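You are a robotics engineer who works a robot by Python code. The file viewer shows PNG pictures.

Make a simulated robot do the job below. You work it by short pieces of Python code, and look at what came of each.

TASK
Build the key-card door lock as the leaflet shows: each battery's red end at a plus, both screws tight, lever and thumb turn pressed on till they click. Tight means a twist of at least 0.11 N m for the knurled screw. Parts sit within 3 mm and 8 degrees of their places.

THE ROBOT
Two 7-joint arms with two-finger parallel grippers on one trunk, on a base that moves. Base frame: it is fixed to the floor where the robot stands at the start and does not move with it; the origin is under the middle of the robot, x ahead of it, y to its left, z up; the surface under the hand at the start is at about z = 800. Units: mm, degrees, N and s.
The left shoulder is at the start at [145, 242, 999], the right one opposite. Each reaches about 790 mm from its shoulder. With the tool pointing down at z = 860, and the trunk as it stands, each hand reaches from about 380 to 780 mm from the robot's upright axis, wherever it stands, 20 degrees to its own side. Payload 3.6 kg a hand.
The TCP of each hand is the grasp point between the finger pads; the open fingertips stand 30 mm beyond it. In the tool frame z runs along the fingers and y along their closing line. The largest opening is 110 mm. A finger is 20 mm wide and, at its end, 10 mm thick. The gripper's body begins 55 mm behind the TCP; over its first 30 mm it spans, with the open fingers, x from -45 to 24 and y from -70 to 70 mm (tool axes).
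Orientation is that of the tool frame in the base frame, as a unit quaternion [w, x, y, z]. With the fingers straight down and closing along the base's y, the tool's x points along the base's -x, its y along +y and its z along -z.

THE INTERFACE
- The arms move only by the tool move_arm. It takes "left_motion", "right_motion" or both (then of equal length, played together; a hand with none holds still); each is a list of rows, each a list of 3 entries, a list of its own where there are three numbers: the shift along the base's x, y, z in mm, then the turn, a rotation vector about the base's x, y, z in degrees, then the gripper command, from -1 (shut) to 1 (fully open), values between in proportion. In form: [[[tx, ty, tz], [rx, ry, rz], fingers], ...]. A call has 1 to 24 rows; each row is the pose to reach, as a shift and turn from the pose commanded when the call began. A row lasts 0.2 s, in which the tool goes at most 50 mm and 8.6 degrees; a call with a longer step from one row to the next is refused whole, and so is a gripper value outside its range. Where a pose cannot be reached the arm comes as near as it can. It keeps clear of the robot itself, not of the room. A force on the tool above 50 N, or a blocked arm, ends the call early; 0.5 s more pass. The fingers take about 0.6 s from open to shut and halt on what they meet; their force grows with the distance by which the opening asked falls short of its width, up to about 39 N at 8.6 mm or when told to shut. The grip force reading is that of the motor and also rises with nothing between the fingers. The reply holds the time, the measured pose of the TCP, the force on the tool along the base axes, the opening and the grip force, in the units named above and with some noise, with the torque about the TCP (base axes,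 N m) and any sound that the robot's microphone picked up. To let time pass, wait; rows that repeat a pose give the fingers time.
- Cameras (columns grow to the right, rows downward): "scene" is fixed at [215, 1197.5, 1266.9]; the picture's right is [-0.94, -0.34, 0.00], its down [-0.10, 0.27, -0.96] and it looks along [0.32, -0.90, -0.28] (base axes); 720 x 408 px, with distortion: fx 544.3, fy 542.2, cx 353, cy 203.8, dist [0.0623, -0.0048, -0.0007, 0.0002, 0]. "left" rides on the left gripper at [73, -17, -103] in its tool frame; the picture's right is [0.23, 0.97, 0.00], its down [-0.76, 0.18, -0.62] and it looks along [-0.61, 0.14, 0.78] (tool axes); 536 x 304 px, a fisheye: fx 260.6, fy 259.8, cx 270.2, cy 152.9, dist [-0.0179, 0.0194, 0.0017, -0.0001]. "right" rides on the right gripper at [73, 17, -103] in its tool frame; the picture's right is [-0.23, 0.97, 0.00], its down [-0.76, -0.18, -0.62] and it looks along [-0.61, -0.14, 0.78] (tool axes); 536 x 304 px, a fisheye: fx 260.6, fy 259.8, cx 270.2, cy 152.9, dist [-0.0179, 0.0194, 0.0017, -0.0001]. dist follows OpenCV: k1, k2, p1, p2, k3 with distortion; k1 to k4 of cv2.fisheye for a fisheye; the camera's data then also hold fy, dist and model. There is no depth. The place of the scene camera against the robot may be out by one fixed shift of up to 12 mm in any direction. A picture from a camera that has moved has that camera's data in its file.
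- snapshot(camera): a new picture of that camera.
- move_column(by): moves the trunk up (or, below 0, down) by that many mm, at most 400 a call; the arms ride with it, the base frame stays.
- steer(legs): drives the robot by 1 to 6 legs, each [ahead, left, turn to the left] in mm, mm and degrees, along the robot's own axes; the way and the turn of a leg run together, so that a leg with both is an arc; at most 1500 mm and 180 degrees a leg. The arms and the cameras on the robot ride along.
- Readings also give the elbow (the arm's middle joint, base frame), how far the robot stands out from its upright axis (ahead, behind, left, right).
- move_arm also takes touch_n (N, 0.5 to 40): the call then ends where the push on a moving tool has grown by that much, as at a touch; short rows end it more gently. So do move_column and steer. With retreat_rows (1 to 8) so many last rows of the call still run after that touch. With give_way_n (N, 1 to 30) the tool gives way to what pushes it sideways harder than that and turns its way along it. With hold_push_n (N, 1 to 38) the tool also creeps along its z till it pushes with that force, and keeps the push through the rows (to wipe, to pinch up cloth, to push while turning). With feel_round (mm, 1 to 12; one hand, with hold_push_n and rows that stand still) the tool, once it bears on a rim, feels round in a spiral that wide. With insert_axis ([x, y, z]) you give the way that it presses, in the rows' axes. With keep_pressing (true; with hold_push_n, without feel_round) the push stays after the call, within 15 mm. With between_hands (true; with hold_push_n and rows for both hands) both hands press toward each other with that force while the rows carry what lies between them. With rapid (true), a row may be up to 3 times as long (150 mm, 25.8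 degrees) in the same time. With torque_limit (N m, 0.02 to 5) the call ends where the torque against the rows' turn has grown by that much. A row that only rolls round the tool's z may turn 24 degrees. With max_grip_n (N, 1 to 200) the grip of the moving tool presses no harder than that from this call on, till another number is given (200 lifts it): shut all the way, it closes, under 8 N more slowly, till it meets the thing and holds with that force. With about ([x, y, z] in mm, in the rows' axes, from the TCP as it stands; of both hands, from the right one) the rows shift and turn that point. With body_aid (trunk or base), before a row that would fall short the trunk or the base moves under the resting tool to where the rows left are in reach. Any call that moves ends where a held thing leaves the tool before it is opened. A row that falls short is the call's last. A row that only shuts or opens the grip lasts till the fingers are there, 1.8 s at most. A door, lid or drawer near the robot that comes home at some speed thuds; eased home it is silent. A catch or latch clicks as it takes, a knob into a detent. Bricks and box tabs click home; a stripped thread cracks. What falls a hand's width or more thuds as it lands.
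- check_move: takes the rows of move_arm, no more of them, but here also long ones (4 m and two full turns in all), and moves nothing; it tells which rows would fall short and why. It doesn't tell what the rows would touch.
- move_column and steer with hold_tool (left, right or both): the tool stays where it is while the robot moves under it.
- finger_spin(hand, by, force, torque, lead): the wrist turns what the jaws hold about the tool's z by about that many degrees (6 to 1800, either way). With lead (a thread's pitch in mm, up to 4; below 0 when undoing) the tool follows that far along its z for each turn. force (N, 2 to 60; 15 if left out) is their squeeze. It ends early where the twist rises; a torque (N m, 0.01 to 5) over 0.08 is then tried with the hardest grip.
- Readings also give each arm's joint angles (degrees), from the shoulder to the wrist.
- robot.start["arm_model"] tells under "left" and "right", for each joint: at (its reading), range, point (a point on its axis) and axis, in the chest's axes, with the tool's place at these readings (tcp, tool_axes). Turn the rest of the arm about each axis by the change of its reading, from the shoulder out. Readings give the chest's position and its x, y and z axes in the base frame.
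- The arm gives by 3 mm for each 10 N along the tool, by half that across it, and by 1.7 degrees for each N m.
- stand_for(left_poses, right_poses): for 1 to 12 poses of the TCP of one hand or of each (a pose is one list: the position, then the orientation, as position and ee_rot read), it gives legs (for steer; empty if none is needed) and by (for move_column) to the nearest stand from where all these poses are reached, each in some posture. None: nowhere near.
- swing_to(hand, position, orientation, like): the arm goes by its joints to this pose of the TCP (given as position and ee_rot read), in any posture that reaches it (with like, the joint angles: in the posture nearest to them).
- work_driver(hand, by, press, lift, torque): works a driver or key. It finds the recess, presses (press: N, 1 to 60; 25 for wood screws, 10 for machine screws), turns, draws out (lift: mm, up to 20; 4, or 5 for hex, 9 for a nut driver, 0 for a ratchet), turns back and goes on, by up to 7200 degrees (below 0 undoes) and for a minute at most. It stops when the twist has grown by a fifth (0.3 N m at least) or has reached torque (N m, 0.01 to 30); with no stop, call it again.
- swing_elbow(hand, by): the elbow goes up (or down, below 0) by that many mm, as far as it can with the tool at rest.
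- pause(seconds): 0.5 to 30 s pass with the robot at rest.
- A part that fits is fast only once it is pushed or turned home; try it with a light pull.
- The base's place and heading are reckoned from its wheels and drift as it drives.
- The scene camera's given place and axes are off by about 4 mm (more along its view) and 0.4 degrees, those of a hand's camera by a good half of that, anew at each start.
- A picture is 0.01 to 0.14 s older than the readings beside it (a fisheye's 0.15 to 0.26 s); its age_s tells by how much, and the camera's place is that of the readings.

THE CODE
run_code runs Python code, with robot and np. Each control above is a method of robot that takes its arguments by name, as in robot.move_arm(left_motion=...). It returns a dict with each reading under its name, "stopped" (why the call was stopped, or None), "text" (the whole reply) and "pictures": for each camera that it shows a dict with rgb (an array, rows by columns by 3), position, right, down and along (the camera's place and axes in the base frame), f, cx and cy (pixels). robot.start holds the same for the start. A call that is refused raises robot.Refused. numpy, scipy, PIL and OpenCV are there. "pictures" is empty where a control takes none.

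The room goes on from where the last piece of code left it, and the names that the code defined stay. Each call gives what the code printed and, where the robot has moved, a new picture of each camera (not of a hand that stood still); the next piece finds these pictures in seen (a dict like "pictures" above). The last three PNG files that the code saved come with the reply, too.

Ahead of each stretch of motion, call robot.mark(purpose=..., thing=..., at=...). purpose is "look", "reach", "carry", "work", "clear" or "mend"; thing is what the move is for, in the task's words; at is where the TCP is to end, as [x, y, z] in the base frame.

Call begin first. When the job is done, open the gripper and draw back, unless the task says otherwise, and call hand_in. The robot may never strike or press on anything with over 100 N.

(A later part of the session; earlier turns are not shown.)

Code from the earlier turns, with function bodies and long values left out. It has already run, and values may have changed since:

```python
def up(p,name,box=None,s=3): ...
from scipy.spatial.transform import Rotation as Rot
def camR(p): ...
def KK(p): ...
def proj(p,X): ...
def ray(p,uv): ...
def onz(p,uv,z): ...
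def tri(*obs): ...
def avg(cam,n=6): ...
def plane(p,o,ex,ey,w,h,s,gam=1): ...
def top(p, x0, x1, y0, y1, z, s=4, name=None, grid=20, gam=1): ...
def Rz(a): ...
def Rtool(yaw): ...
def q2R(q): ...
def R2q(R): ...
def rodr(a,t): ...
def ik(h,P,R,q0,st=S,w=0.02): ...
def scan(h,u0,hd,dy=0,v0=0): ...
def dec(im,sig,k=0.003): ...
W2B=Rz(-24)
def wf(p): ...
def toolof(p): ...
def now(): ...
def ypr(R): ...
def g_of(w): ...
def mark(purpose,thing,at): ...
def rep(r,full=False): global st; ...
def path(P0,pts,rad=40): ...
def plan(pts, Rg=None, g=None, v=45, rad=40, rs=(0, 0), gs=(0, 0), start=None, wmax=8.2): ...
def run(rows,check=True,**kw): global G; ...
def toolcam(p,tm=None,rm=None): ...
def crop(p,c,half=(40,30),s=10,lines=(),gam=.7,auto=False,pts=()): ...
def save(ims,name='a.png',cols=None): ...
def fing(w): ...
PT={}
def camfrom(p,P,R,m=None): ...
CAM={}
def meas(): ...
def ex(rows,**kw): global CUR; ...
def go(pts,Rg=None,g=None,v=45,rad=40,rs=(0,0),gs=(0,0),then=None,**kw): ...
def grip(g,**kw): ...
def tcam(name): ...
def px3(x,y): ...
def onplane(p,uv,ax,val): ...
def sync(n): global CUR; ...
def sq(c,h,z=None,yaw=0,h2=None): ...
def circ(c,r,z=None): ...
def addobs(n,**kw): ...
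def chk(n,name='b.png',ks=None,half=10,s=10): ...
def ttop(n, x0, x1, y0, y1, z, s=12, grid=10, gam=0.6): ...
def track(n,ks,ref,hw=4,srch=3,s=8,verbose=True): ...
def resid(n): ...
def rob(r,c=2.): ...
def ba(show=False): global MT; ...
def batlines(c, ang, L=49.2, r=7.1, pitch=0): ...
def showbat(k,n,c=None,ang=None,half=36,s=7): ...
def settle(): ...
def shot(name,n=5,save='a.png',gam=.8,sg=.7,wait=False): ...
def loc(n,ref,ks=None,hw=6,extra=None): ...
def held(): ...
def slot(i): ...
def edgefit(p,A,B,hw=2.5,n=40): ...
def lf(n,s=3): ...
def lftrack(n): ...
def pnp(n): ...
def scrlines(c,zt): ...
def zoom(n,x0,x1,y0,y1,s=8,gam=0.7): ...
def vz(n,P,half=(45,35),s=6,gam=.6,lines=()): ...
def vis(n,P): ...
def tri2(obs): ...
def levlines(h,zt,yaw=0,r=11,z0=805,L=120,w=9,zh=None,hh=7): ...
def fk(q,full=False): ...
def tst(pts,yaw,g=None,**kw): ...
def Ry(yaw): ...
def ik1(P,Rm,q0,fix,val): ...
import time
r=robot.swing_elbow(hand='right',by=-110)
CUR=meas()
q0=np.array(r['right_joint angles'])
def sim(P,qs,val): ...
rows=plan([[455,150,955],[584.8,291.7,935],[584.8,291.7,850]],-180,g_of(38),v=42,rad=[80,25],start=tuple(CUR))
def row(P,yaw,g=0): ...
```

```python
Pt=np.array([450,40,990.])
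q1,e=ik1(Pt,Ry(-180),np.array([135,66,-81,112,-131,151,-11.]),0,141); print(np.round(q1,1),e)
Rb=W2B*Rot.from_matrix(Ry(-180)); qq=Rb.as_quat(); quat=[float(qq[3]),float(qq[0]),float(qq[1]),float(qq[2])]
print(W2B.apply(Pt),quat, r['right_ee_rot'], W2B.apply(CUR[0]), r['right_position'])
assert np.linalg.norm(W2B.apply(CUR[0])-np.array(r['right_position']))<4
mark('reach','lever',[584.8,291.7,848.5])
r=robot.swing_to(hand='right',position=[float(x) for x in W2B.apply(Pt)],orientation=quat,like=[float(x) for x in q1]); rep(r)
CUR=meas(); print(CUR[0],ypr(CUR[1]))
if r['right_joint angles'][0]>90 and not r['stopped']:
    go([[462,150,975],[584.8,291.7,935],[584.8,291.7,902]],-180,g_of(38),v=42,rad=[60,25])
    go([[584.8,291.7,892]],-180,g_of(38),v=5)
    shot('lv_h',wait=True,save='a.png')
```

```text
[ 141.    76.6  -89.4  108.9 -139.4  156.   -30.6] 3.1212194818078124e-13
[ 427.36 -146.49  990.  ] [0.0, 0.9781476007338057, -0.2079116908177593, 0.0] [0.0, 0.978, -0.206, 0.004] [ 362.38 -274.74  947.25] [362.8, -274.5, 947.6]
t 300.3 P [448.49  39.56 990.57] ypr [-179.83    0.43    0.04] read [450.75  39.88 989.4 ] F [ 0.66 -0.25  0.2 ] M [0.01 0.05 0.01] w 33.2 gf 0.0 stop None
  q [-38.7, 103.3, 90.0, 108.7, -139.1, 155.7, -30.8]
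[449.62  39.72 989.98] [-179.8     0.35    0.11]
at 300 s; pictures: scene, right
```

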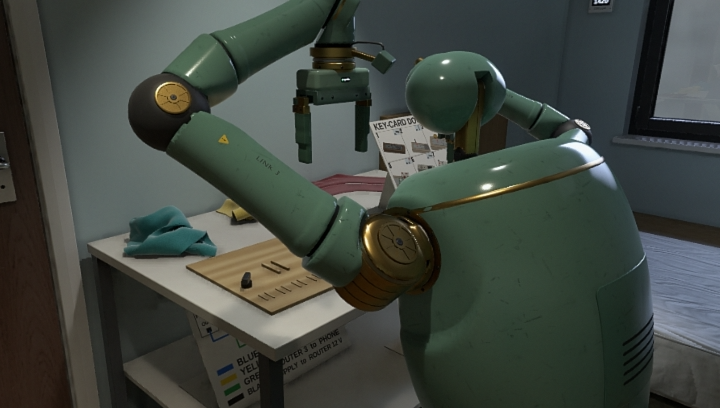

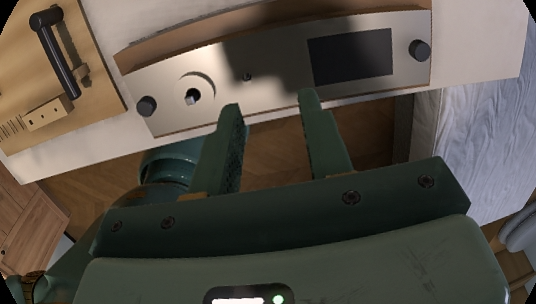

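```python
print(r['text'])
shot('mid',wait=True,save='a.png')
rows=plan([[462,150,975],[584.8,291.7,935],[584.8,291.7,850]],-180,g_of(38),v=42,rad=[60,25],start=tuple(CUR))
print(len(rows))
print(robot.check_move(right_motion=rows+[row([585,291,980],-180),row([440,116,980],-180),row([440,116,915],-180),row([440,116,980],-180),row([500,400,960],-210),row([540,617,900],-225),row([540,617,840],-225)])['text'])
```

```text
clock: 300.3
left_position: [526.5, 426.8, 1129.8]
left_ee_rot: [-0.001, 0.206, 0.979, 0.0]
left_contact_force: [-0.6, -0.1, -0.4]
left_moment: [0.01, 0.01, -0.01]
left_grip_width: 110.2
left_grasp_force: 0.0
left_joint angles: [154.8, 37.9, -67.5, 114.7, -91.9, 146.9, -142.4]
left_elbow: [642.6, 654.5, 1191.3]
right_position: [428.0, -146.9, 989.4]
right_ee_rot: [-0.002, 0.979, -0.206, -0.002]
right_contact_force: [0.5, -0.5, 0.2]
right_moment: [0.03, 0.04, 0.01]
right_grip_width: 33.2
right_grasp_force: 0.0
right_joint angles: [-38.7, 103.3, 90.0, 108.7, -139.1, 155.7, -30.8]
right_elbow: [170.7, -173.0, 1047.5]
trunk travel left (down, up): [-118.0, 645.0]
robot x, y, heading: [177.1, 413.7, -23.8]
stands out: [557.0, 277.0, 483.0, 603.0]
chest position: [294.7, 361.4, 1003.8]
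chest axes: [[0.8545, -0.3796, -0.3545], [0.406, 0.9139, 0.0001], [0.3239, -0.1441, 0.935]]
t 300.8 P [448.55  39.48 990.56] ypr [-179.82    0.42    0.05] read [450.79  39.79 989.4 ] F [0.27 0.12 0.6 ] M [-0.02  0.02  0.02] w 33.2 gf 0.1 stop None
  q [-38.8, 103.3, 90.0, 108.7, -139.1, 155.7, -30.8]
  > right_mean force: [-0.2, -0.31, -0.1]
11
right hand would fall short: row 12, 16, 17, 18 (row 12: joint 2 at its end (1 is at the shoulder); short by 76.0 mm and 1.0 degrees; another posture of the arm reaches the last pose; with body_aid the robot looks for a place from which the rows are in reach)
at 301 s; pictures: scene, a.png
```

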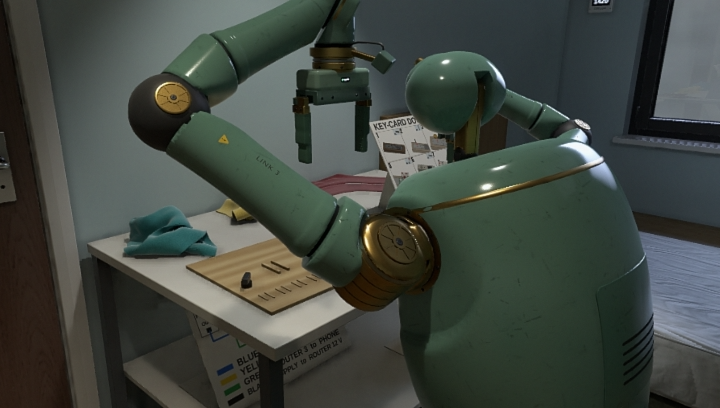

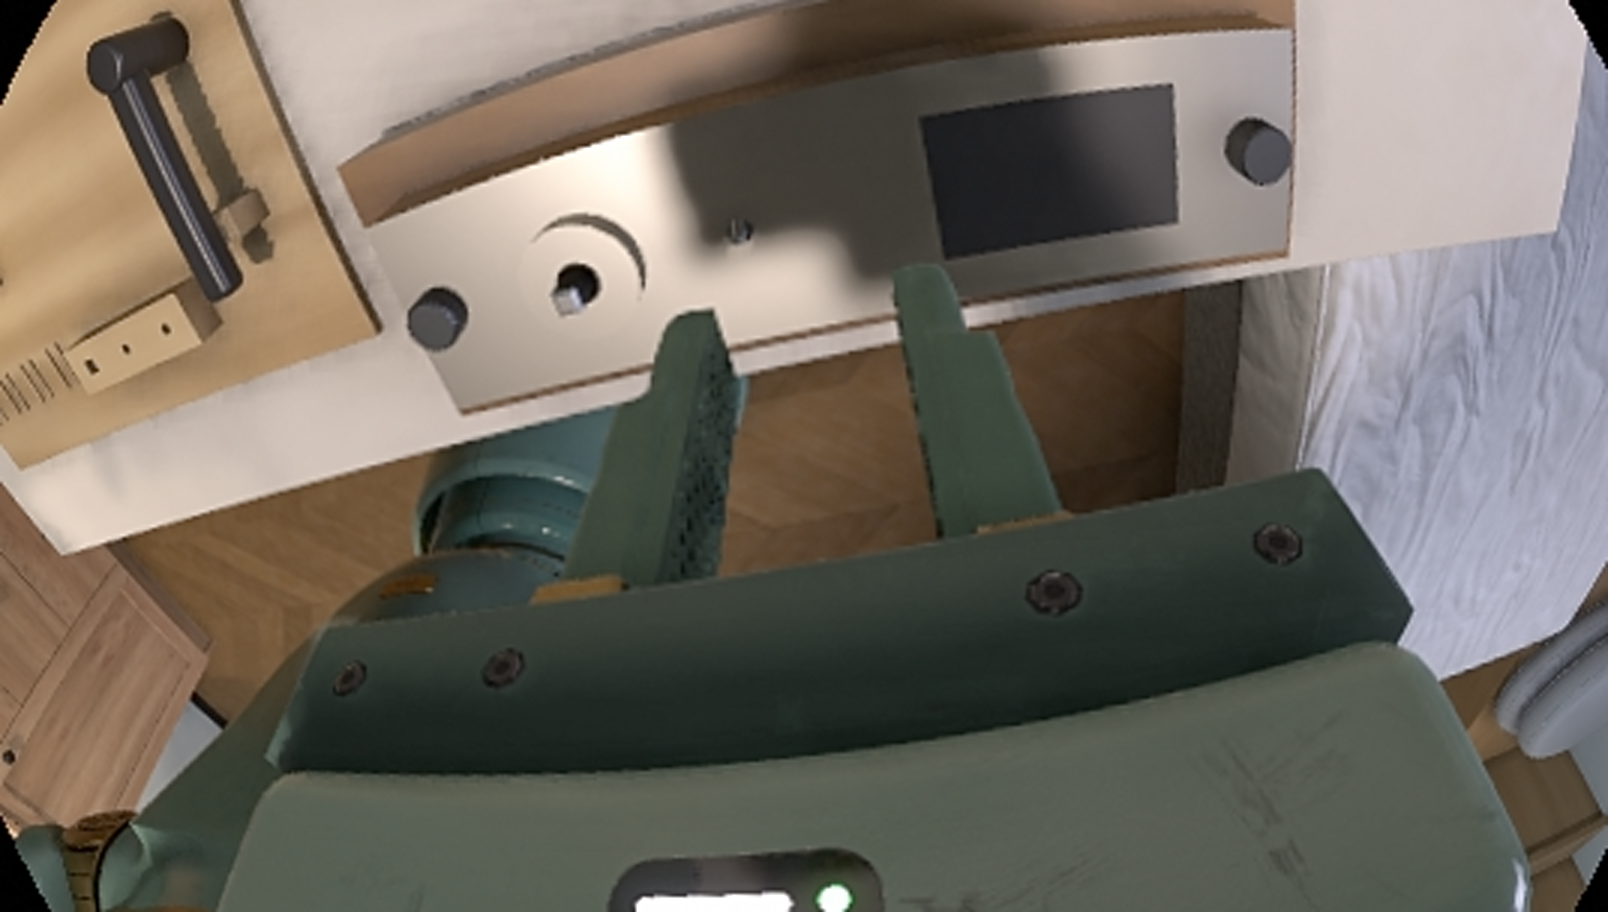

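```python
q0=np.array([-38.8,103.3,90.0,108.7,-139.1,155.7,-30.8])
qa=sim([450,60,990],[141,76,-89,109,-139,156,-30],141)
qa=sim([450,160,1000],[141,76,-89,109,-139,156,-30],141)
qa=sim([440,300,1010],[128,32,-107,94,-106,99,28],130)
qa=sim([585,291,1000],[128,32,-107,94,-106,99,28],135)
```

```text
[450, 60, 990] [ 141.    74.9  -89.4  110.9 -134.9  152.7  -23.8] 0.0
    [450  39 988] [-180    0    0] tip [450  39 955] cam [ 551   22 1091] leaf 129 elb [ 228  -89 1047]
    [432  11 994] [174   0  -1] tip [432  11 961] cam [ 530  -14 1097] leaf 154 elb [ 198  -95 1053]
    [416  -8 988] [170   0   1] tip [416  -7 955] cam [ 511  -44 1091] leaf 169 elb [ 175 -100 1043]
    [409 -15 976] [168  -1   4] tip [409 -12 943] cam [ 502  -61 1076] leaf 171 elb [ 164 -104 1025]
    [412  -8 963] [168  -1   8] tip [412  -3 930] cam [ 505  -59 1060] leaf 159 elb [ 169 -104 1007]
    [422  10 956] [171   0  10] tip [422  16 923] cam [ 518  -40 1052] leaf 142 elb [ 186 -103  996]
    [436  32 959] [175   0   9] tip [435  38 926] cam [ 535  -10 1056] leaf 127 elb [ 208  -98 1000]
    [446  51 971] [179   1   6] tip [446  55 938] cam [ 547   22 1070] leaf 123 elb [ 228  -93 1019]
    [450  60 990] [-180    0    0] tip [450  60 957] cam [ 550   43 1093] leaf 131 elb [ 236  -86 1051]
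[450, 160, 1000] [ 141.    62.3  -87.7  116.  -117.9  140.5    4.3] 0.0
    [450  39 988] [-180    0    0] tip [450  39 955] cam [ 551   22 1091] leaf 129 elb [ 228  -89 1047]
    [428  12 990] [172   0   1] tip [428  12 957] cam [ 524  -21 1093] leaf 157 elb [ 193  -97 1046]
    [413  -1 978] [167  -1   5] tip [413   2 945] cam [ 504  -50 1078] leaf 170 elb [ 171 -103 1027]
    [410   6 961] [165  -1  11] tip [411  12 928] cam [ 500  -56 1056] leaf 162 elb [ 168 -105 1000]
    [420  32 949] [166  -1  16] tip [421  41 917] cam [ 512  -36 1038] leaf 141 elb [ 186 -102  977]
    [436  71 949] [171   0  18] tip [436  81 917] cam [ 532    8 1036] leaf 119 elb [219 -95 971]
    [448 113 960] [176   2  16] tip [447 122 929] cam [ 549   62 1050] leaf 109 elb [256 -84 988]
    [452 146 979] [180   2  10] tip [451 151 946] cam [ 555  112 1074] leaf 116 elb [ 283  -70 1027]
    [ 450  160 1000] [180   0   0] tip [450 160 967] cam [ 550  143 1103] leaf 137 elb [ 288  -55 1083]
[440, 300, 1010] [ 130.    38.   -71.9  114.6 -117.1  141.2   29.1] 0.0
    [450  39 988] [-180    0    0] tip [450  39 955] cam [ 551   22 1091] leaf 129 elb [ 228  -89 1047]
    [422   4 984] [167  -1   4] tip [423   6 951] cam [ 515  -42 1086] leaf 163 elb [ 184 -101 1033]
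    [407  -7 962] [159  -2  11] tip [408   0 930] cam [ 490  -79 1056] leaf 173 elb [ 161 -105  996]
    [412  14 938] [156  -3  21] tip [414  26 907] cam [ 491  -77 1018] leaf 151 elb [ 170 -101  951]
    [434  63 928] [158  -1  28] tip [434  78 899] cam [518 -34 995] leaf 112 elb [209 -88 918]
    [455 131 940] [164   3  31] tip [454 148 911] cam [ 551   41 1001] leaf 82 elb [268 -67 913]
    [463 203 966] [172   6  27] tip [460 218 936] cam [ 570  133 1034] leaf 81 elb [330 -37 943]
    [454 264 992] [178   6  16] tip [451 273 960] cam [ 563  220 1076] leaf 109 elb [ 374   -2 1006]
    [ 440  300 1010] [-180    0    0] tip [440 300 977] cam [ 540  283 1113] leaf 152 elb [ 386   37 1091]
[585, 291, 1000] [ 135.    29.4  -91.    81.9 -117.5  130.2    7.6] 0.0
    [450  39 988] [-180    0    0] tip [450  39 955] cam [ 551   22 1091] leaf 129 elb [ 228  -89 1047]
    [428 -16 976] [166  -1   6] tip [428 -13 943] cam [ 520  -66 1076] leaf 152 elb [ 180 -102 1028]
    [419 -40 940] [157  -2  16] tip [420 -31 908] cam [ 501 -121 1027] leaf 146 elb [ 159 -105  983]
    [438 -23 898] [155  -2  27] tip [439  -8 869] cam [ 517 -123  966] leaf 98 elb [175 -97 932]
    [481  33 875] [158   1  36] tip [481  53 848] cam [568 -70 925] leaf 26 elb [225 -78 898]
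    [528 115 882] [165   6  38] tip [524 135 856] cam [630  24 928] leaf -34 elb [294 -48 899]
    [559 200 913] [173  10  32] tip [553 217 886] cam [673 131 969] leaf -56 elb [360 -10 941]
    [574 265 953] [-180    9   18] tip [569 275 922] cam [ 688  222 1031] leaf -40 elb [ 401   34 1018]
    [ 585  291 1000] [-180    0    0] tip [585 291 967] cam [ 685  274 1103] leaf 2 elb [ 402   80 1113]
at 301 s; pictures: none, as the robot has not moved
```

```python
def clear(q1):
    best=1e9;zmin=1e9
    for s in np.linspace(0,1,41):
        Pp,Rt=fk(q0+(q1-q0)*s); zmin=min(zmin,Pp[2])
        for y in (-27,27):
            t=Pp+Rt@np.array([0,y,33])
            d1=np.linalg.norm(np.maximum(0,[abs(t[0]-440)-40,abs(t[1]-35)-155,t[2]-879]))
            d2=np.linalg.norm(np.maximum(0,[abs(t[0]-440)-15,abs(t[1]-116)-6,t[2]-892]))
            best=min(best,d1,d2)
    return round(best),round(zmin)
for P in ([440,360,1010],[440,360,1050],[400,400,1050],[480,330,1050],[480,330,1090],[440,360,1090],[520,300,1080],[380,420,1010]):
  for v in (130,145,160):
    q1,e=ik1(np.array(P,float),Ry(-180),np.array([130,38,-72,114,-117,141,29.]),0,v)
    print(P,np.round(q1).astype(int),round(e,1),clear(q1))
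```

```text
[440, 360, 1010] [ 130   27  -72  110 -116  138   37] 0.0 (0, 914)
[440, 360, 1010] [145  29 -90 110 -95 117  43] 0.0 (3, 924)
[440, 360, 1010] [ 160   27 -108  110  -78  101   42] 0.0 (7, 928)
[440, 360, 1050] [ 130   24  -65  104 -128  154   25] 0.0 (2, 922)
[440, 360, 1050] [ 145   28  -84  104 -100  128   36] 0.0 (11, 934)
[440, 360, 1050] [ 160   27 -102  104  -82  112   37] 0.0 (14, 938)
[400, 400, 1050] [ 130   17  -62  107 -123  151   39] 0.0 (0, 921)
[400, 400, 1050] [145  22 -80 107 -96 125  48] 0.0 (13, 937)
[400, 400, 1050] [160  22 -97 107 -78 109  47] 0.0 (21, 944)
[480, 330, 1050] [ 130   28  -68   99 -135  158   11] 0.0 (0, 917)
[480, 330, 1050] [ 145   31  -88   99 -105  131   25] 0.0 (5, 926)
[480, 330, 1050] [ 160   29 -108   99  -84  113   27] 0.0 (6, 927)
[480, 330, 1090] [ 132   26  -64   94 -155  180  -10] 13.4 (2, 923)
[480, 330, 1090] [ 145   28  -82   92 -114  144   15] 0.0 (12, 933)
[480, 330, 1090] [ 160   27 -103   92  -90  124   20] 0.0 (13, 935)
[440, 360, 1090] [ 131   21  -61   99 -152  180    1] 9.8 (7, 927)
[440, 360, 1090] [ 145   25  -78   98 -109  142   27] 0.0 (20, 941)
[440, 360, 1090] [160  26 -97  98 -87 122  30] 0.0 (24, 945)
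[520, 300, 1080] [ 131   29  -68   88 -160  180  -21] 10.5 (0, 913)
[520, 300, 1080] [ 145   30  -88   87 -116  143    7] 0.0 (0, 921)
[520, 300, 1080] [ 160   28 -110   87  -90  122   12] 0.0 (0, 919)
[380, 420, 1010] [ 130   16  -68  113 -111  134   56] 0.0 (0, 913)
[380, 420, 1010] [145  19 -84 113 -90 113  60] 0.0 (4, 929)
[380, 420, 1010] [160  19 -99 113 -73  97  57] 0.0 (12, 938)
at 301 s; pictures: none, as the robot has not moved
```

```python
Pt=np.array([490,365,1060.])
print(robot.check_move(right_motion=[row([445,50,1060],-180),row(Pt,-180)])['text'])
q1,e=ik1(Pt,Ry(-180),np.array([130,38,-72,114,-117,141,29.]),0,150); print(np.round(q1,1),e)
qs,e=ik1(np.array([445,50,1060.]),Ry(-180),np.array([-38.8,103.3,90.0,108.7,-139.1,155.7,-30.8]),0,-20); print(np.round(qs),e)
q0=qs; print(clear(q1)); sim(Pt,q1,150)
```

```text
right hand would fall short: row 2 (row 2: joint 2 at its end (1 is at the shoulder); short by 55.0 mm and 1.0 degrees; another posture of the arm reaches the last pose; with body_aid the robot looks for a place from which the rows are in reach)
[150.   23.7 -94.3  91.9 -97.1 124.6  26.6] 2.5654444137529757e-13
[ -20.  110.   78.  101. -155.  180.  -53.] 0.15791263407346262
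(32, 953)
[ 490.  365. 1060.] [150.   23.7 -94.3  91.9 -97.1 124.6  26.6] 0.0
    [ 445   50 1060] [-180    0    0] tip [ 445   50 1027] cam [ 545   33 1163] leaf 173 elb [ 235  -75 1095]
    [ 414   -9 1042] [166  -1   7] tip [ 414   -5 1009] cam [ 504  -63 1141] leaf 202 elb [ 182  -96 1063]
    [ 405  -30 1001] [159  -3  19] tip [407 -19 970] cam [ 487 -114 1086] leaf 190 elb [ 165 -105 1007]
    [429  -5 963] [159  -2  31] tip [431  12 935] cam [ 513 -104 1028] leaf 134 elb [190 -99 953]
    [472  61 953] [164   2  39] tip [471  82 928] cam [ 568  -35 1003] leaf 67 elb [249 -78 926]
    [506 154 976] [172   8  39] tip [502 174 951] cam [ 617   74 1025] leaf 29 elb [320 -44 942]
    [ 514  250 1013] [-180   12   31] tip [507 266 985] cam [ 633  194 1073] leaf 38 elb [ 377    2 1001]
    [ 501  326 1042] [-175    9   16] tip [ 495  335 1011] cam [ 617  294 1121] leaf 79 elb [ 398   54 1088]
    [ 490  365 1060] [-180    0    0] tip [ 490  365 1027] cam [ 590  348 1163] leaf 128 elb [ 373  109 1182]
at 301 s; pictures: scene
```

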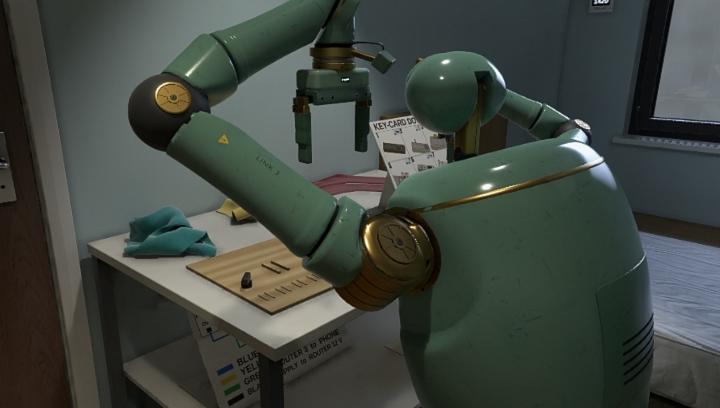

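```python
q0=np.array([-38.8,103.3,90.0,108.7,-139.1,155.7,-30.8])
for P in ([400,380,1100],[360,380,1080],[400,370,1130],[360,380,1130]):
  print(robot.check_move(right_motion=[row(P,-180)])['text'][:110])
  for v in (145,160):
    q1,e=ik1(np.array(P,float),Ry(-180),np.array([130,38,-72,114,-117,141,29.]),0,v)
    print(P,np.round(q1).astype(int),round(e,1),clear(q1))
q1=sim([400,380,1100],[130,38,-72,114,-117,141,29.],155)
```

```text
right hand would fall short: row 1 (row 1: joint 2 at its end (1 is at the shoulder); short by 50.0 mm and 0.0
[400, 380, 1100] [ 145   22  -72  101 -107  143   35] 0.0 (29, 949)
[400, 380, 1100] [160  24 -91 101 -85 124  37] 0.0 (35, 956)
right hand would fall short: row 1 (row 1: joint 2 at its end (1 is at the shoulder); short by 41.0 mm and 0.0
[360, 380, 1080] [145  23 -71 110 -97 135  49] 0.0 (35, 957)
[360, 380, 1080] [160  26 -88 110 -80 118  48] 0.0 (43, 964)
right hand would fall short: row 1 (row 1: joint 2 at its end (1 is at the shoulder); short by 50.0 mm and 0.0
[400, 370, 1130] [ 145   21  -67   96 -119  158   22] 0.0 (33, 954)
[400, 370, 1130] [160  24 -87  96 -91 134  30] 0.0 (40, 961)
right hand would fall short: row 1 (row 1: joint 2 at its end (1 is at the shoulder); short by 51.0 mm and 1.0
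[360, 380, 1130] [ 145   19  -63  101 -113  155   34] 0.0 (41, 962)
[360, 380, 1130] [160  24 -82 101 -87 133  39] 0.0 (50, 971)
[400, 380, 1100] [155.   24.  -84.6 100.7 -91.4 129.3  37.7] 0.0
    [450  39 988] [-180    0    0] tip [450  39 955] cam [ 551   22 1091] leaf 129 elb [ 228  -89 1047]
    [420  -1 989] [166  -2   8] tip [421   3 956] cam [ 508  -56 1089] leaf 171 elb [ 177 -102 1027]
    [409  -7 970] [158  -5  20] tip [413   4 939] cam [ 486  -96 1055] leaf 176 elb [ 158 -105  978]
    [428  27 955] [158  -6  35] tip [431  45 928] cam [ 503  -80 1017] leaf 138 elb [185 -95 927]
    [459  96 968] [164  -1  45] tip [459 119 945] cam [ 548   -9 1012] leaf 91 elb [248 -72 904]
    [ 475  185 1010] [173   7  46] tip [471 208 987] cam [ 584   99 1052] leaf 76 elb [323 -38 929]
    [ 460  274 1059] [-179   12   36] tip [ 453  293 1032] cam [ 580  216 1114] leaf 112 elb [ 381    6 1000]
    [ 426  344 1089] [-174   10   19] tip [ 421  354 1058] cam [ 544  311 1166] leaf 176 elb [ 394   55 1102]
    [ 400  380 1100] [-180    0    0] tip [ 400  380 1067] cam [ 500  363 1203] leaf 239 elb [ 352  108 1205]
at 301 s; pictures: scene
```

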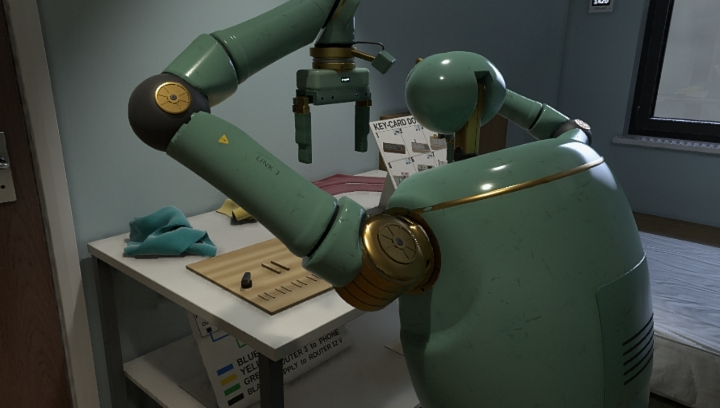

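```python
Pt=np.array([385,368,1090.])
q1,e=ik1(Pt,Ry(-180),np.array([155,24,-84,100,-91,129,37.]),0,155); print(np.round(q1,1),e,clear(q1))
r=robot.swing_to(hand='right',position=[float(x) for x in W2B.apply(Pt)],orientation=quat,like=[float(x) for x in q1]); rep(r)
CUR=meas(); print(CUR[0],ypr(CUR[1]))
if r['right_joint angles'][0]>90 and not r['stopped']:
    go([[584.8,291.7,940],[584.8,291.7,902]],-180,g_of(38),v=42,rad=[25])
    go([[584.8,291.7,892]],-180,g_of(38),v=5)
    shot('lv_h',wait=True,save='a.png')
```

```text
[155.   27.  -83.9 106.2 -89.  127.1  41.3] 8.238538486880278e-14 (38, 960)
t 306.7 P [ 383.95  368.29 1090.27] ypr [179.75   0.03   0.11] read [ 385.08  367.83 1090.9 ] F [0.11 0.49 0.1 ] M [ 0.03 -0.02  0.  ] w 33.2 gf 0.0 stop None
  q [154.5, 27.3, -83.5, 106.6, -89.3, 127.0, 41.9]
[ 384.52  368.06 1090.59] [179.63  -0.02   0.18]
t 308.9 P [586.44 291.73 901.29] ypr [-179.65    0.05   -0.25] read [587.94 291.32 902.2 ] F [-0.48 -0.65  0.3 ] M [ 0.01  0.   -0.01] w 36.2 gf 0.0 stop None
  q [131.2, 32.1, -102.5, 90.7, -107.3, 107.7, 21.8]
  > right joints allow a turn about the tool's z of: [180.0, -190.0]
  CUR [584.8 291.7 902. ] [-180.    0.   -0.] meas-CUR [ 2.39 -0.17 -0.26]
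t 310.0 P [584.89 290.32 892.51] ypr [-179.55    0.06   -0.23] read [586.27 291.13 891.8 ] F [ 0.21 -0.23  0.  ] M [ 0.02 -0.01 -0.03] w 36.2 gf 0.1 stop None
  q [130.2, 32.5, -102.5, 91.7, -107.8, 106.6, 22.9]
  > right joints allow a turn about the tool's z of: [180.0, -190.0]
  CUR [584.8 291.7 892. ] [-180.    0.   -0.] meas-CUR [ 0.78 -0.98  0.16]
t 310.5 P [584.76 290.29 892.54] ypr [-179.55    0.08   -0.22] read [586.23 291.22 891.8 ] F [0.01 0.22 0.6 ] M [-0.03 -0.    0.03] w 36.2 gf 0.2 stop None
  q [130.2, 32.5, -102.5, 91.7, -107.8, 106.6, 22.9]
  > right_mean force: [-0.13, 0.07, -0.51]
at 311 s; pictures: scene, right, a.png
```

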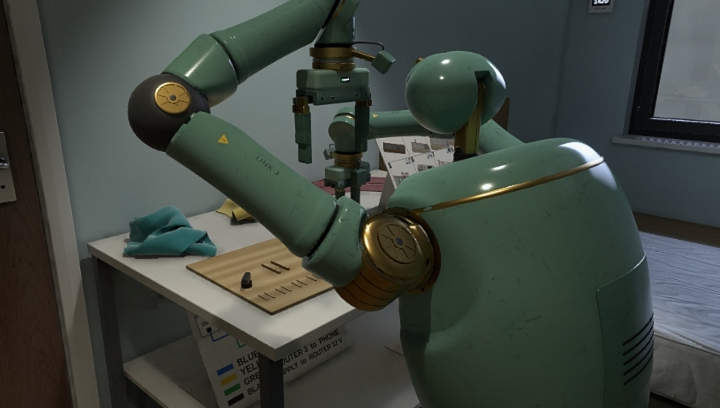

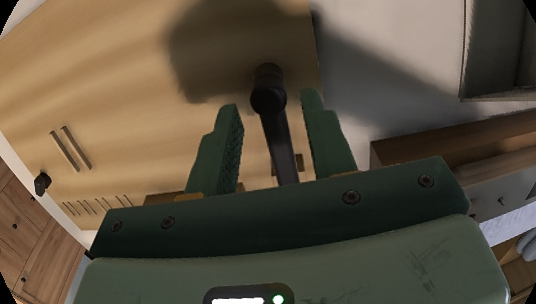

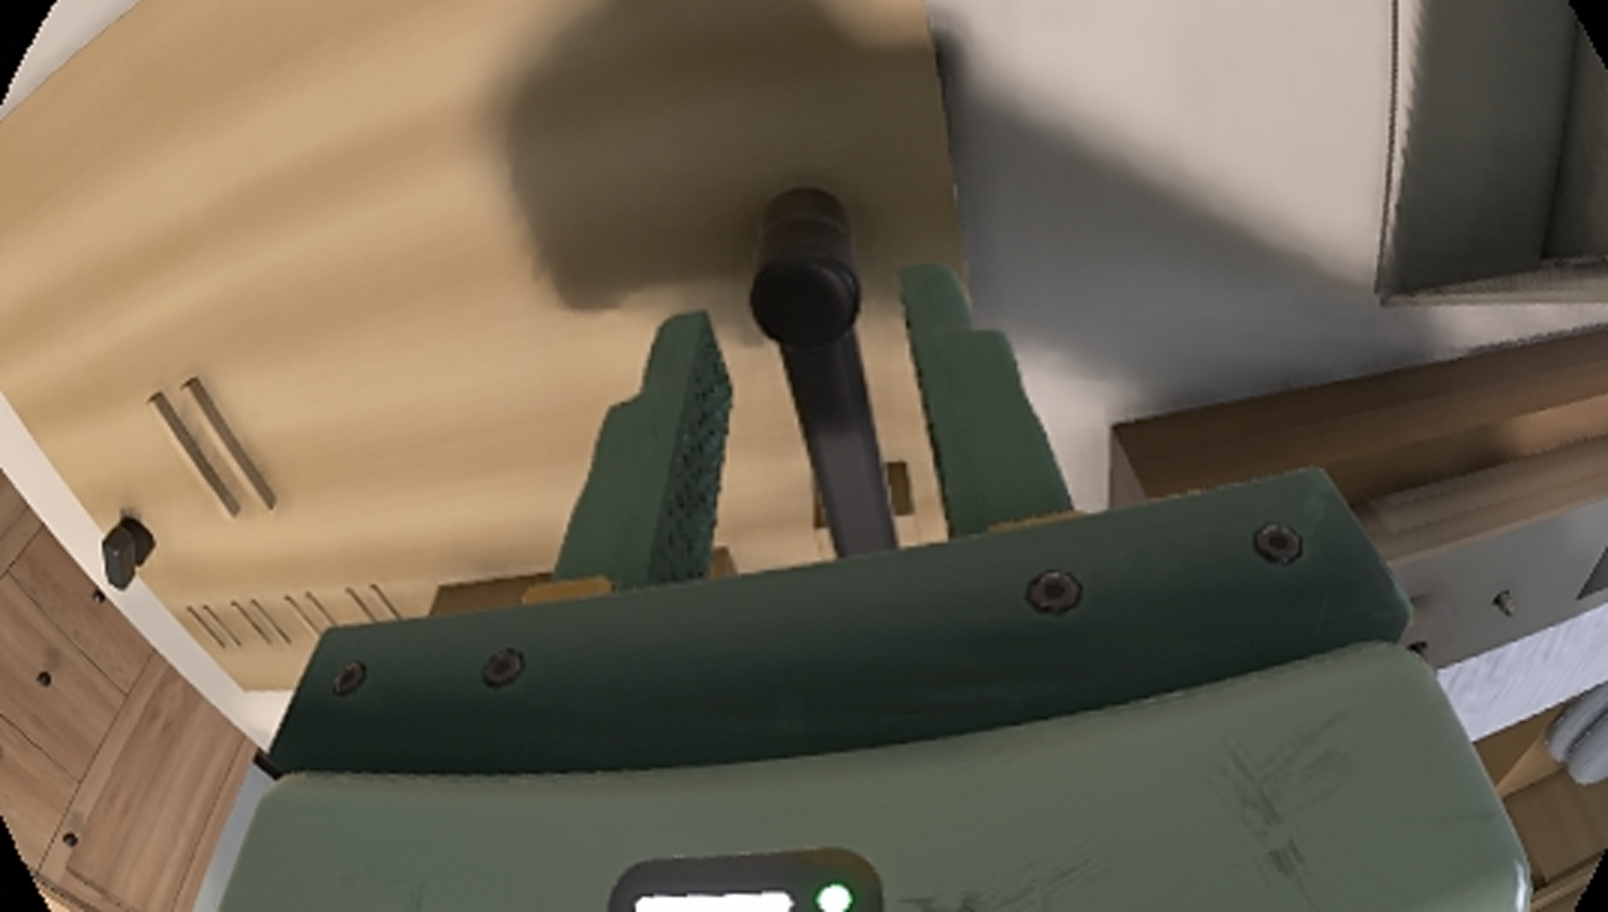

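```python
addobs('mid',wFA=(338,167),rackh=(92,367),trayN=(376,334),shaft=(738,238),Mr1=(1178,222),Mr2=(945,259),Mr3=(920,118),Mr4=(1172,84),MFA=(365,228),MFB=(1292,29),tabC=(1557,231))
addobs('s1_c',Mr2=(456,433),Mr3=(381,290),Mr4=(658,199),MFA=(42,400),wFA=(40,330),shaft=(262,424),MFB=(833,85),tabC=(1448,287))
addobs('s1_p',Mr2=(431,490),Mr3=(341,339),Mr4=(644,239),MFA=(4,440),shaft=(226,476),MFB=(846,110),tabC=(1486,318))
addobs('s1_t',Mr2=(490,549),Mr3=(377,421),Mr4=(638,282),MFA=(94,562),wFA=(84,490),shaft=(299,563),MFB=(805,121),tabC=(1529,201))
for k in ['wFA','shaft','rgA','rgB','rgC','Kr2','trayN']:
    print(k,np.round(np.array(proj(CAM['lv_h'],PT[k])).ravel()*3+1,1),np.round(np.array(proj(CAM['mid'],PT[k])).ravel()*3+1,1))
t0=time.time(); ba(); print(time.time()-t0)
for n in ['mid','s1_c','s1_p','s1_t']: print(n,resid(n))
for k in ['Mr1','Mr2','Mr3','Mr4','MFA','MFB','tabC','shaft','hole']: print(k,PT.get(k))
```

```text
wFA [1148.5  498.6] [337.8 167.6]
shaft [1510.8  610.8] [736.9 238.4]
rgA [182.3 386.8] [-49.4 208.1]
rgB [147.6 401.7] [-63.7 222.5]
rgC [225.  519.4] [-21.3 302.5]
Kr2 [1577.   599.8] [949.4 261.1]
trayN [997.5 623.9] [377.1 336.7]
9.929132223129272
mid [449.57  39.82 990.15] [-179.8     0.45    0.03] [('wFA', [0.1, -0.2]), ('rackh', [-0.1, -0.1]), ('trayN', [0.3, 0.5]), ('shaft', [-0.3, -0.2]), ('Mr2', [0.1, 0.3]), ('Mr3', [0.0, -0.2]), ('Mr4', [-0.0, -0.1]), ('MFA', [0.1, 0.1]), ('MFB', [-0.1, -0.0]), ('tabC', [0.1, 0.1])]
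mid None
s1_c [ 438.88 -104.64  931.91] [179.84  -0.14  -0.18] [('Mr2', [0.1, -0.2]), ('Mr3', [-0.3, 0.0]), ('Mr4', [-0.1, -0.2]), ('MFA', [-0.1, 0.2]), ('wFA', [-0.1, 0.4]), ('shaft', [0.5, -0.3]), ('MFB', [0.2, 0.2]), ('tabC', [-0.4, 0.3])]
s1_c None
s1_p [ 439.29 -103.15  906.54] [179.79  -0.09  -0.05] [('Mr2', [-0.3, -0.1]), ('Mr3', [-0.1, -0.2]), ('Mr4', [-0.0, 0.2]), ('MFA', [0.0, 0.0]), ('shaft', [0.1, -0.1]), ('MFB', [0.2, 0.2]), ('tabC', [0.1, -0.2])]
s1_p None
s1_t [ 441.83 -103.39  906.02] [168.48   0.32  -0.07] [('Mr2', [0.1, -0.0]), ('Mr3', [0.5, 0.2]), ('Mr4', [0.1, -0.0]), ('MFA', [-0.1, -0.4]), ('wFA', [-0.5, 0.0]), ('shaft', [0.1, 0.4]), ('MFB', [-0.4, -0.2]), ('tabC', [0.1, -0.2])]
s1_t None
Mr1 None
Mr2 [416.09   4.18 868.74]
Mr3 [463.35   4.32 868.31]
Mr4 [463.46 -74.95 867.46]
MFA [477.82 188.66 866.5 ]
MFB [ 479.12 -119.09  867.4 ]
tabC [ 355.69 -361.87  796.63]
shaft [440.15  64.56 875.29]
hole [440.05 116.62 839.9 ]
at 311 s; pictures: none, as the robot has not moved
```

```python
LL=levlines([584.8,291.7],848.5,L=114,w=8,zh=840.5)
a=vz('mid',[540,290,835],(50,60),6,lines=LL)
b=vz('lv_h',[565,290,840],(50,60),6,lines=LL,gam=.45)
c=top(CAM['lv_h'],480,620,262,322,847.5,5,grid=10,gam=.45)
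d=top(tcam('lv_h'),-25,35,-20,20,44,12,grid=10,gam=.4)
save([a,b,c,d],'a.png')
print(tri2([('mid',px3(106,69)),('lv_h',px3(805,301))]))
ims=[top(CAM[n],425,455,101,131,891.5,14,grid=5,gam=.7) for n in ['mid','s1_c','s1_t','s2_t','s2_t2','s2_c']]
save(ims,'b.png',3)
```

```text
(array([584.62, 292.54, 846.6 ]), [0.37, 0.37])
at 311 s; pictures: b.png
```

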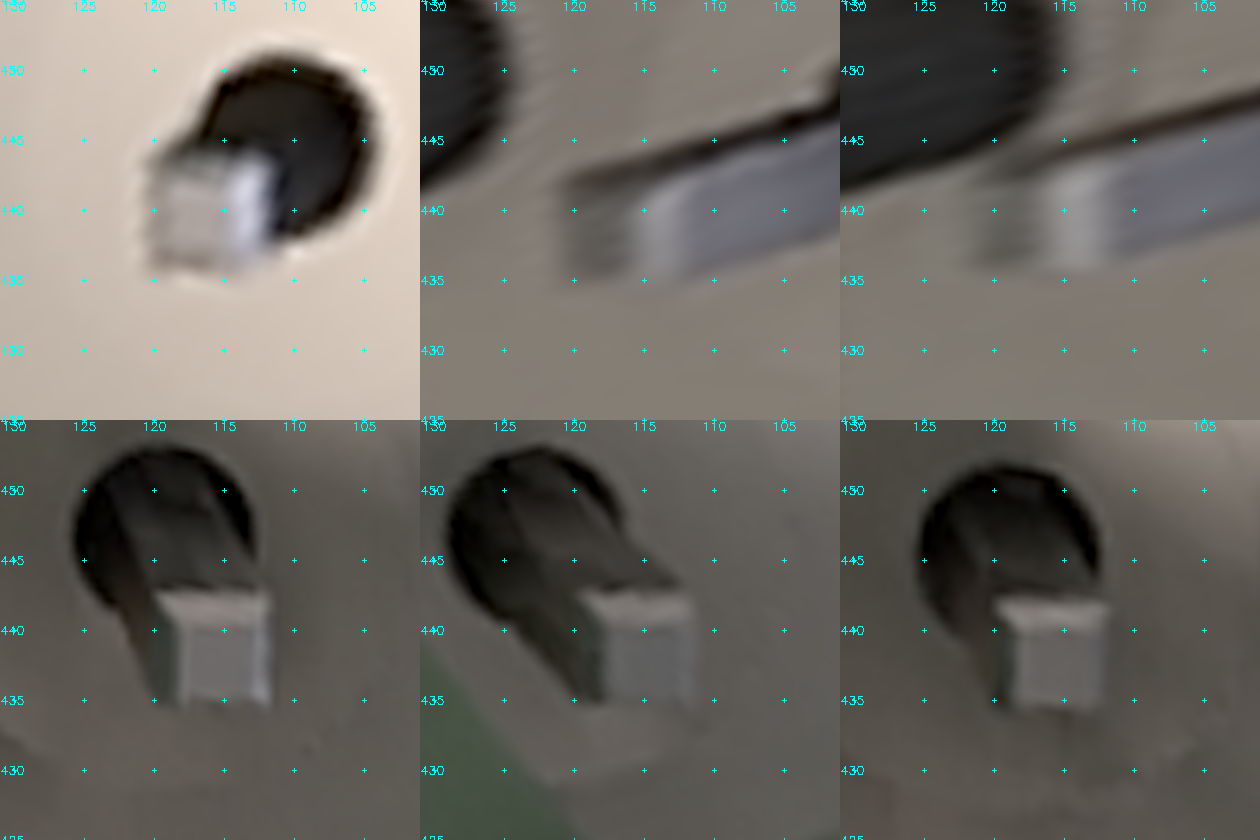

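View /workdir/runs/start0/a.png

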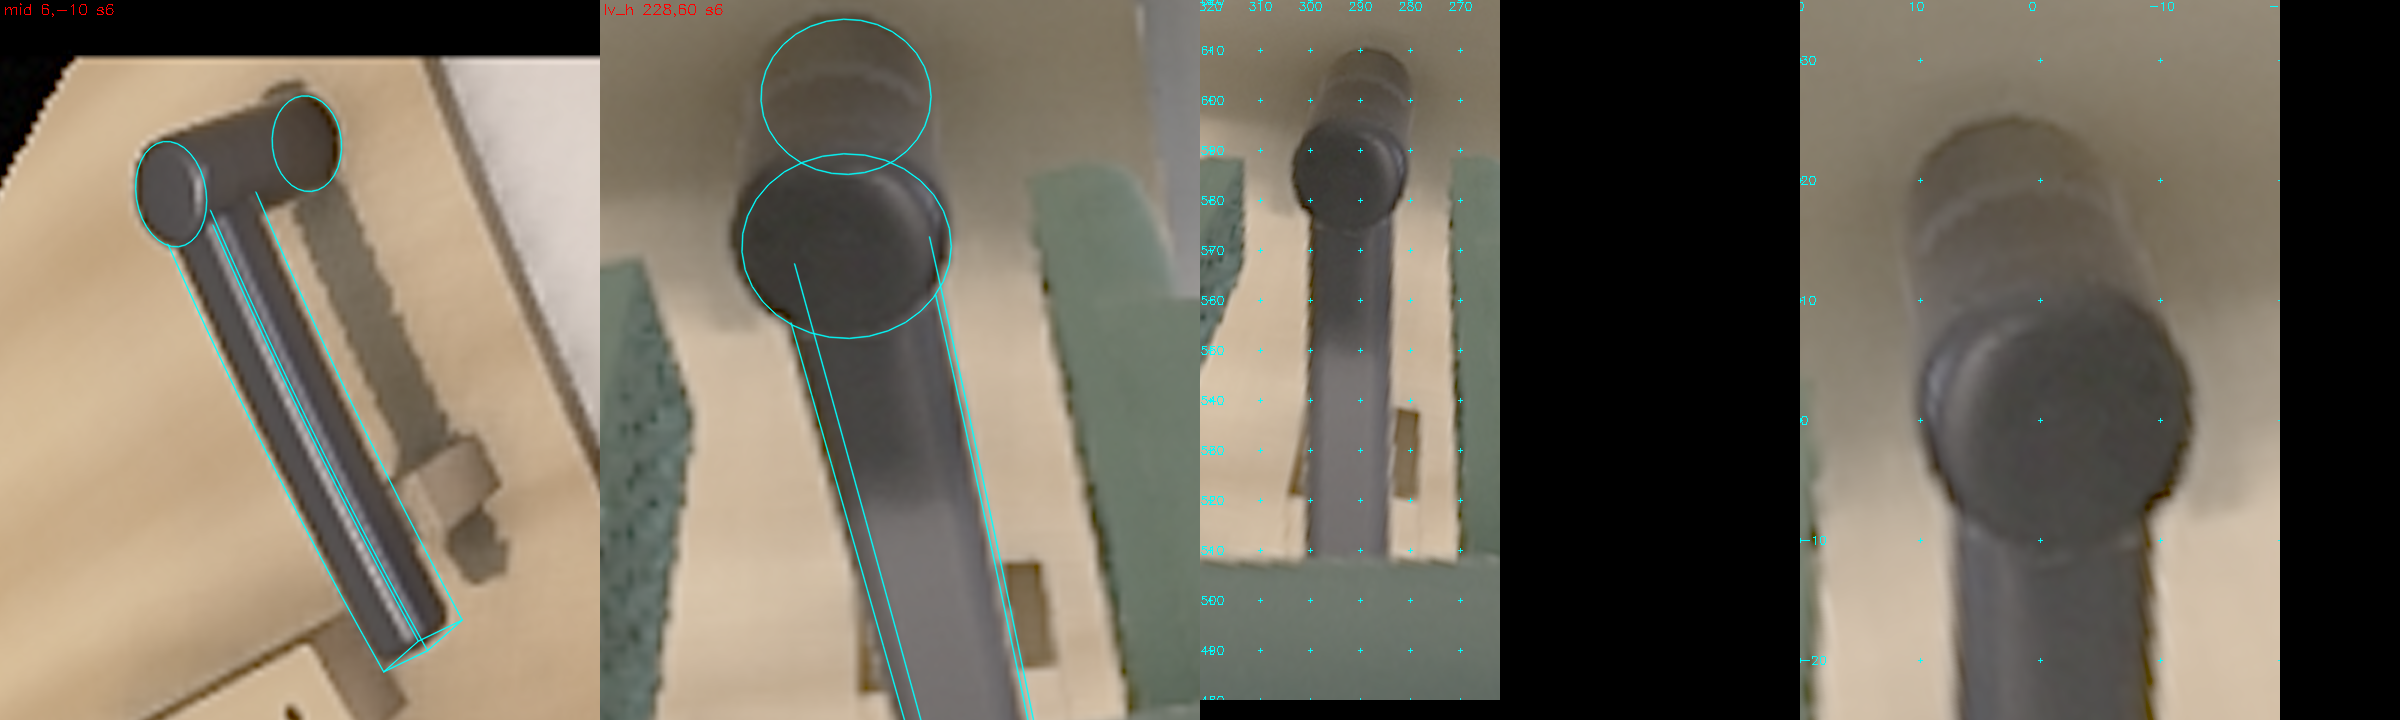

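```python
CUR=meas(); print(CUR[0])
p=CUR[0].copy()
tx,ty=p[0]-0.4,p[1]+1.1
mark('reach','lever',[tx,ty,848.5])
go([[tx,ty,880],[tx,ty,848.5]],-180.2,g_of(36),v=11,rad=5,then=-1)
shot('lv_g',wait=True,save='b.png')
d=top(tcam('lv_g'),-60,40,-25,25,1.5,9,grid=10,gam=.4)
e=top(tcam('lv_g'),-20,30,-25,25,43,12,grid=5,gam=.4)
save([d,e],'c.png')
```

```text
[585.5  290.76 892.17]
t 312.7 P [584.03 294.39 846.53] ypr [179.8    0.08  -0.24] read [585.54 293.76 846.9 ] F [ 0.02 -0.54 -0.2 ] M [-0.02 -0.02 -0.03] w 23.3 gf 38.7 stop None
  q [124.9, 32.8, -102.9, 93.4, -110.1, 101.8, 27.4]
  > right joints allow a turn about the tool's z of: [170.0, -200.0]
  CUR [585.1  291.86 848.5 ] [179.8   0.   -0. ] meas-CUR [-0.31  2.22 -1.79]
t 313.2 P [584.04 294.42 846.53] ypr [179.79   0.08  -0.23] read [585.54 293.76 846.9 ] F [ 0.05  0.13 -0.1 ] M [-0.01  0.01 -0.01] w 23.3 gf 38.8 stop None
  q [124.9, 32.8, -102.9, 93.5, -110.1, 101.8, 27.4]
  > right_mean force: [0.05, -0.06, -0.5]
at 313 s; pictures: scene, right, b.png, c.png
```

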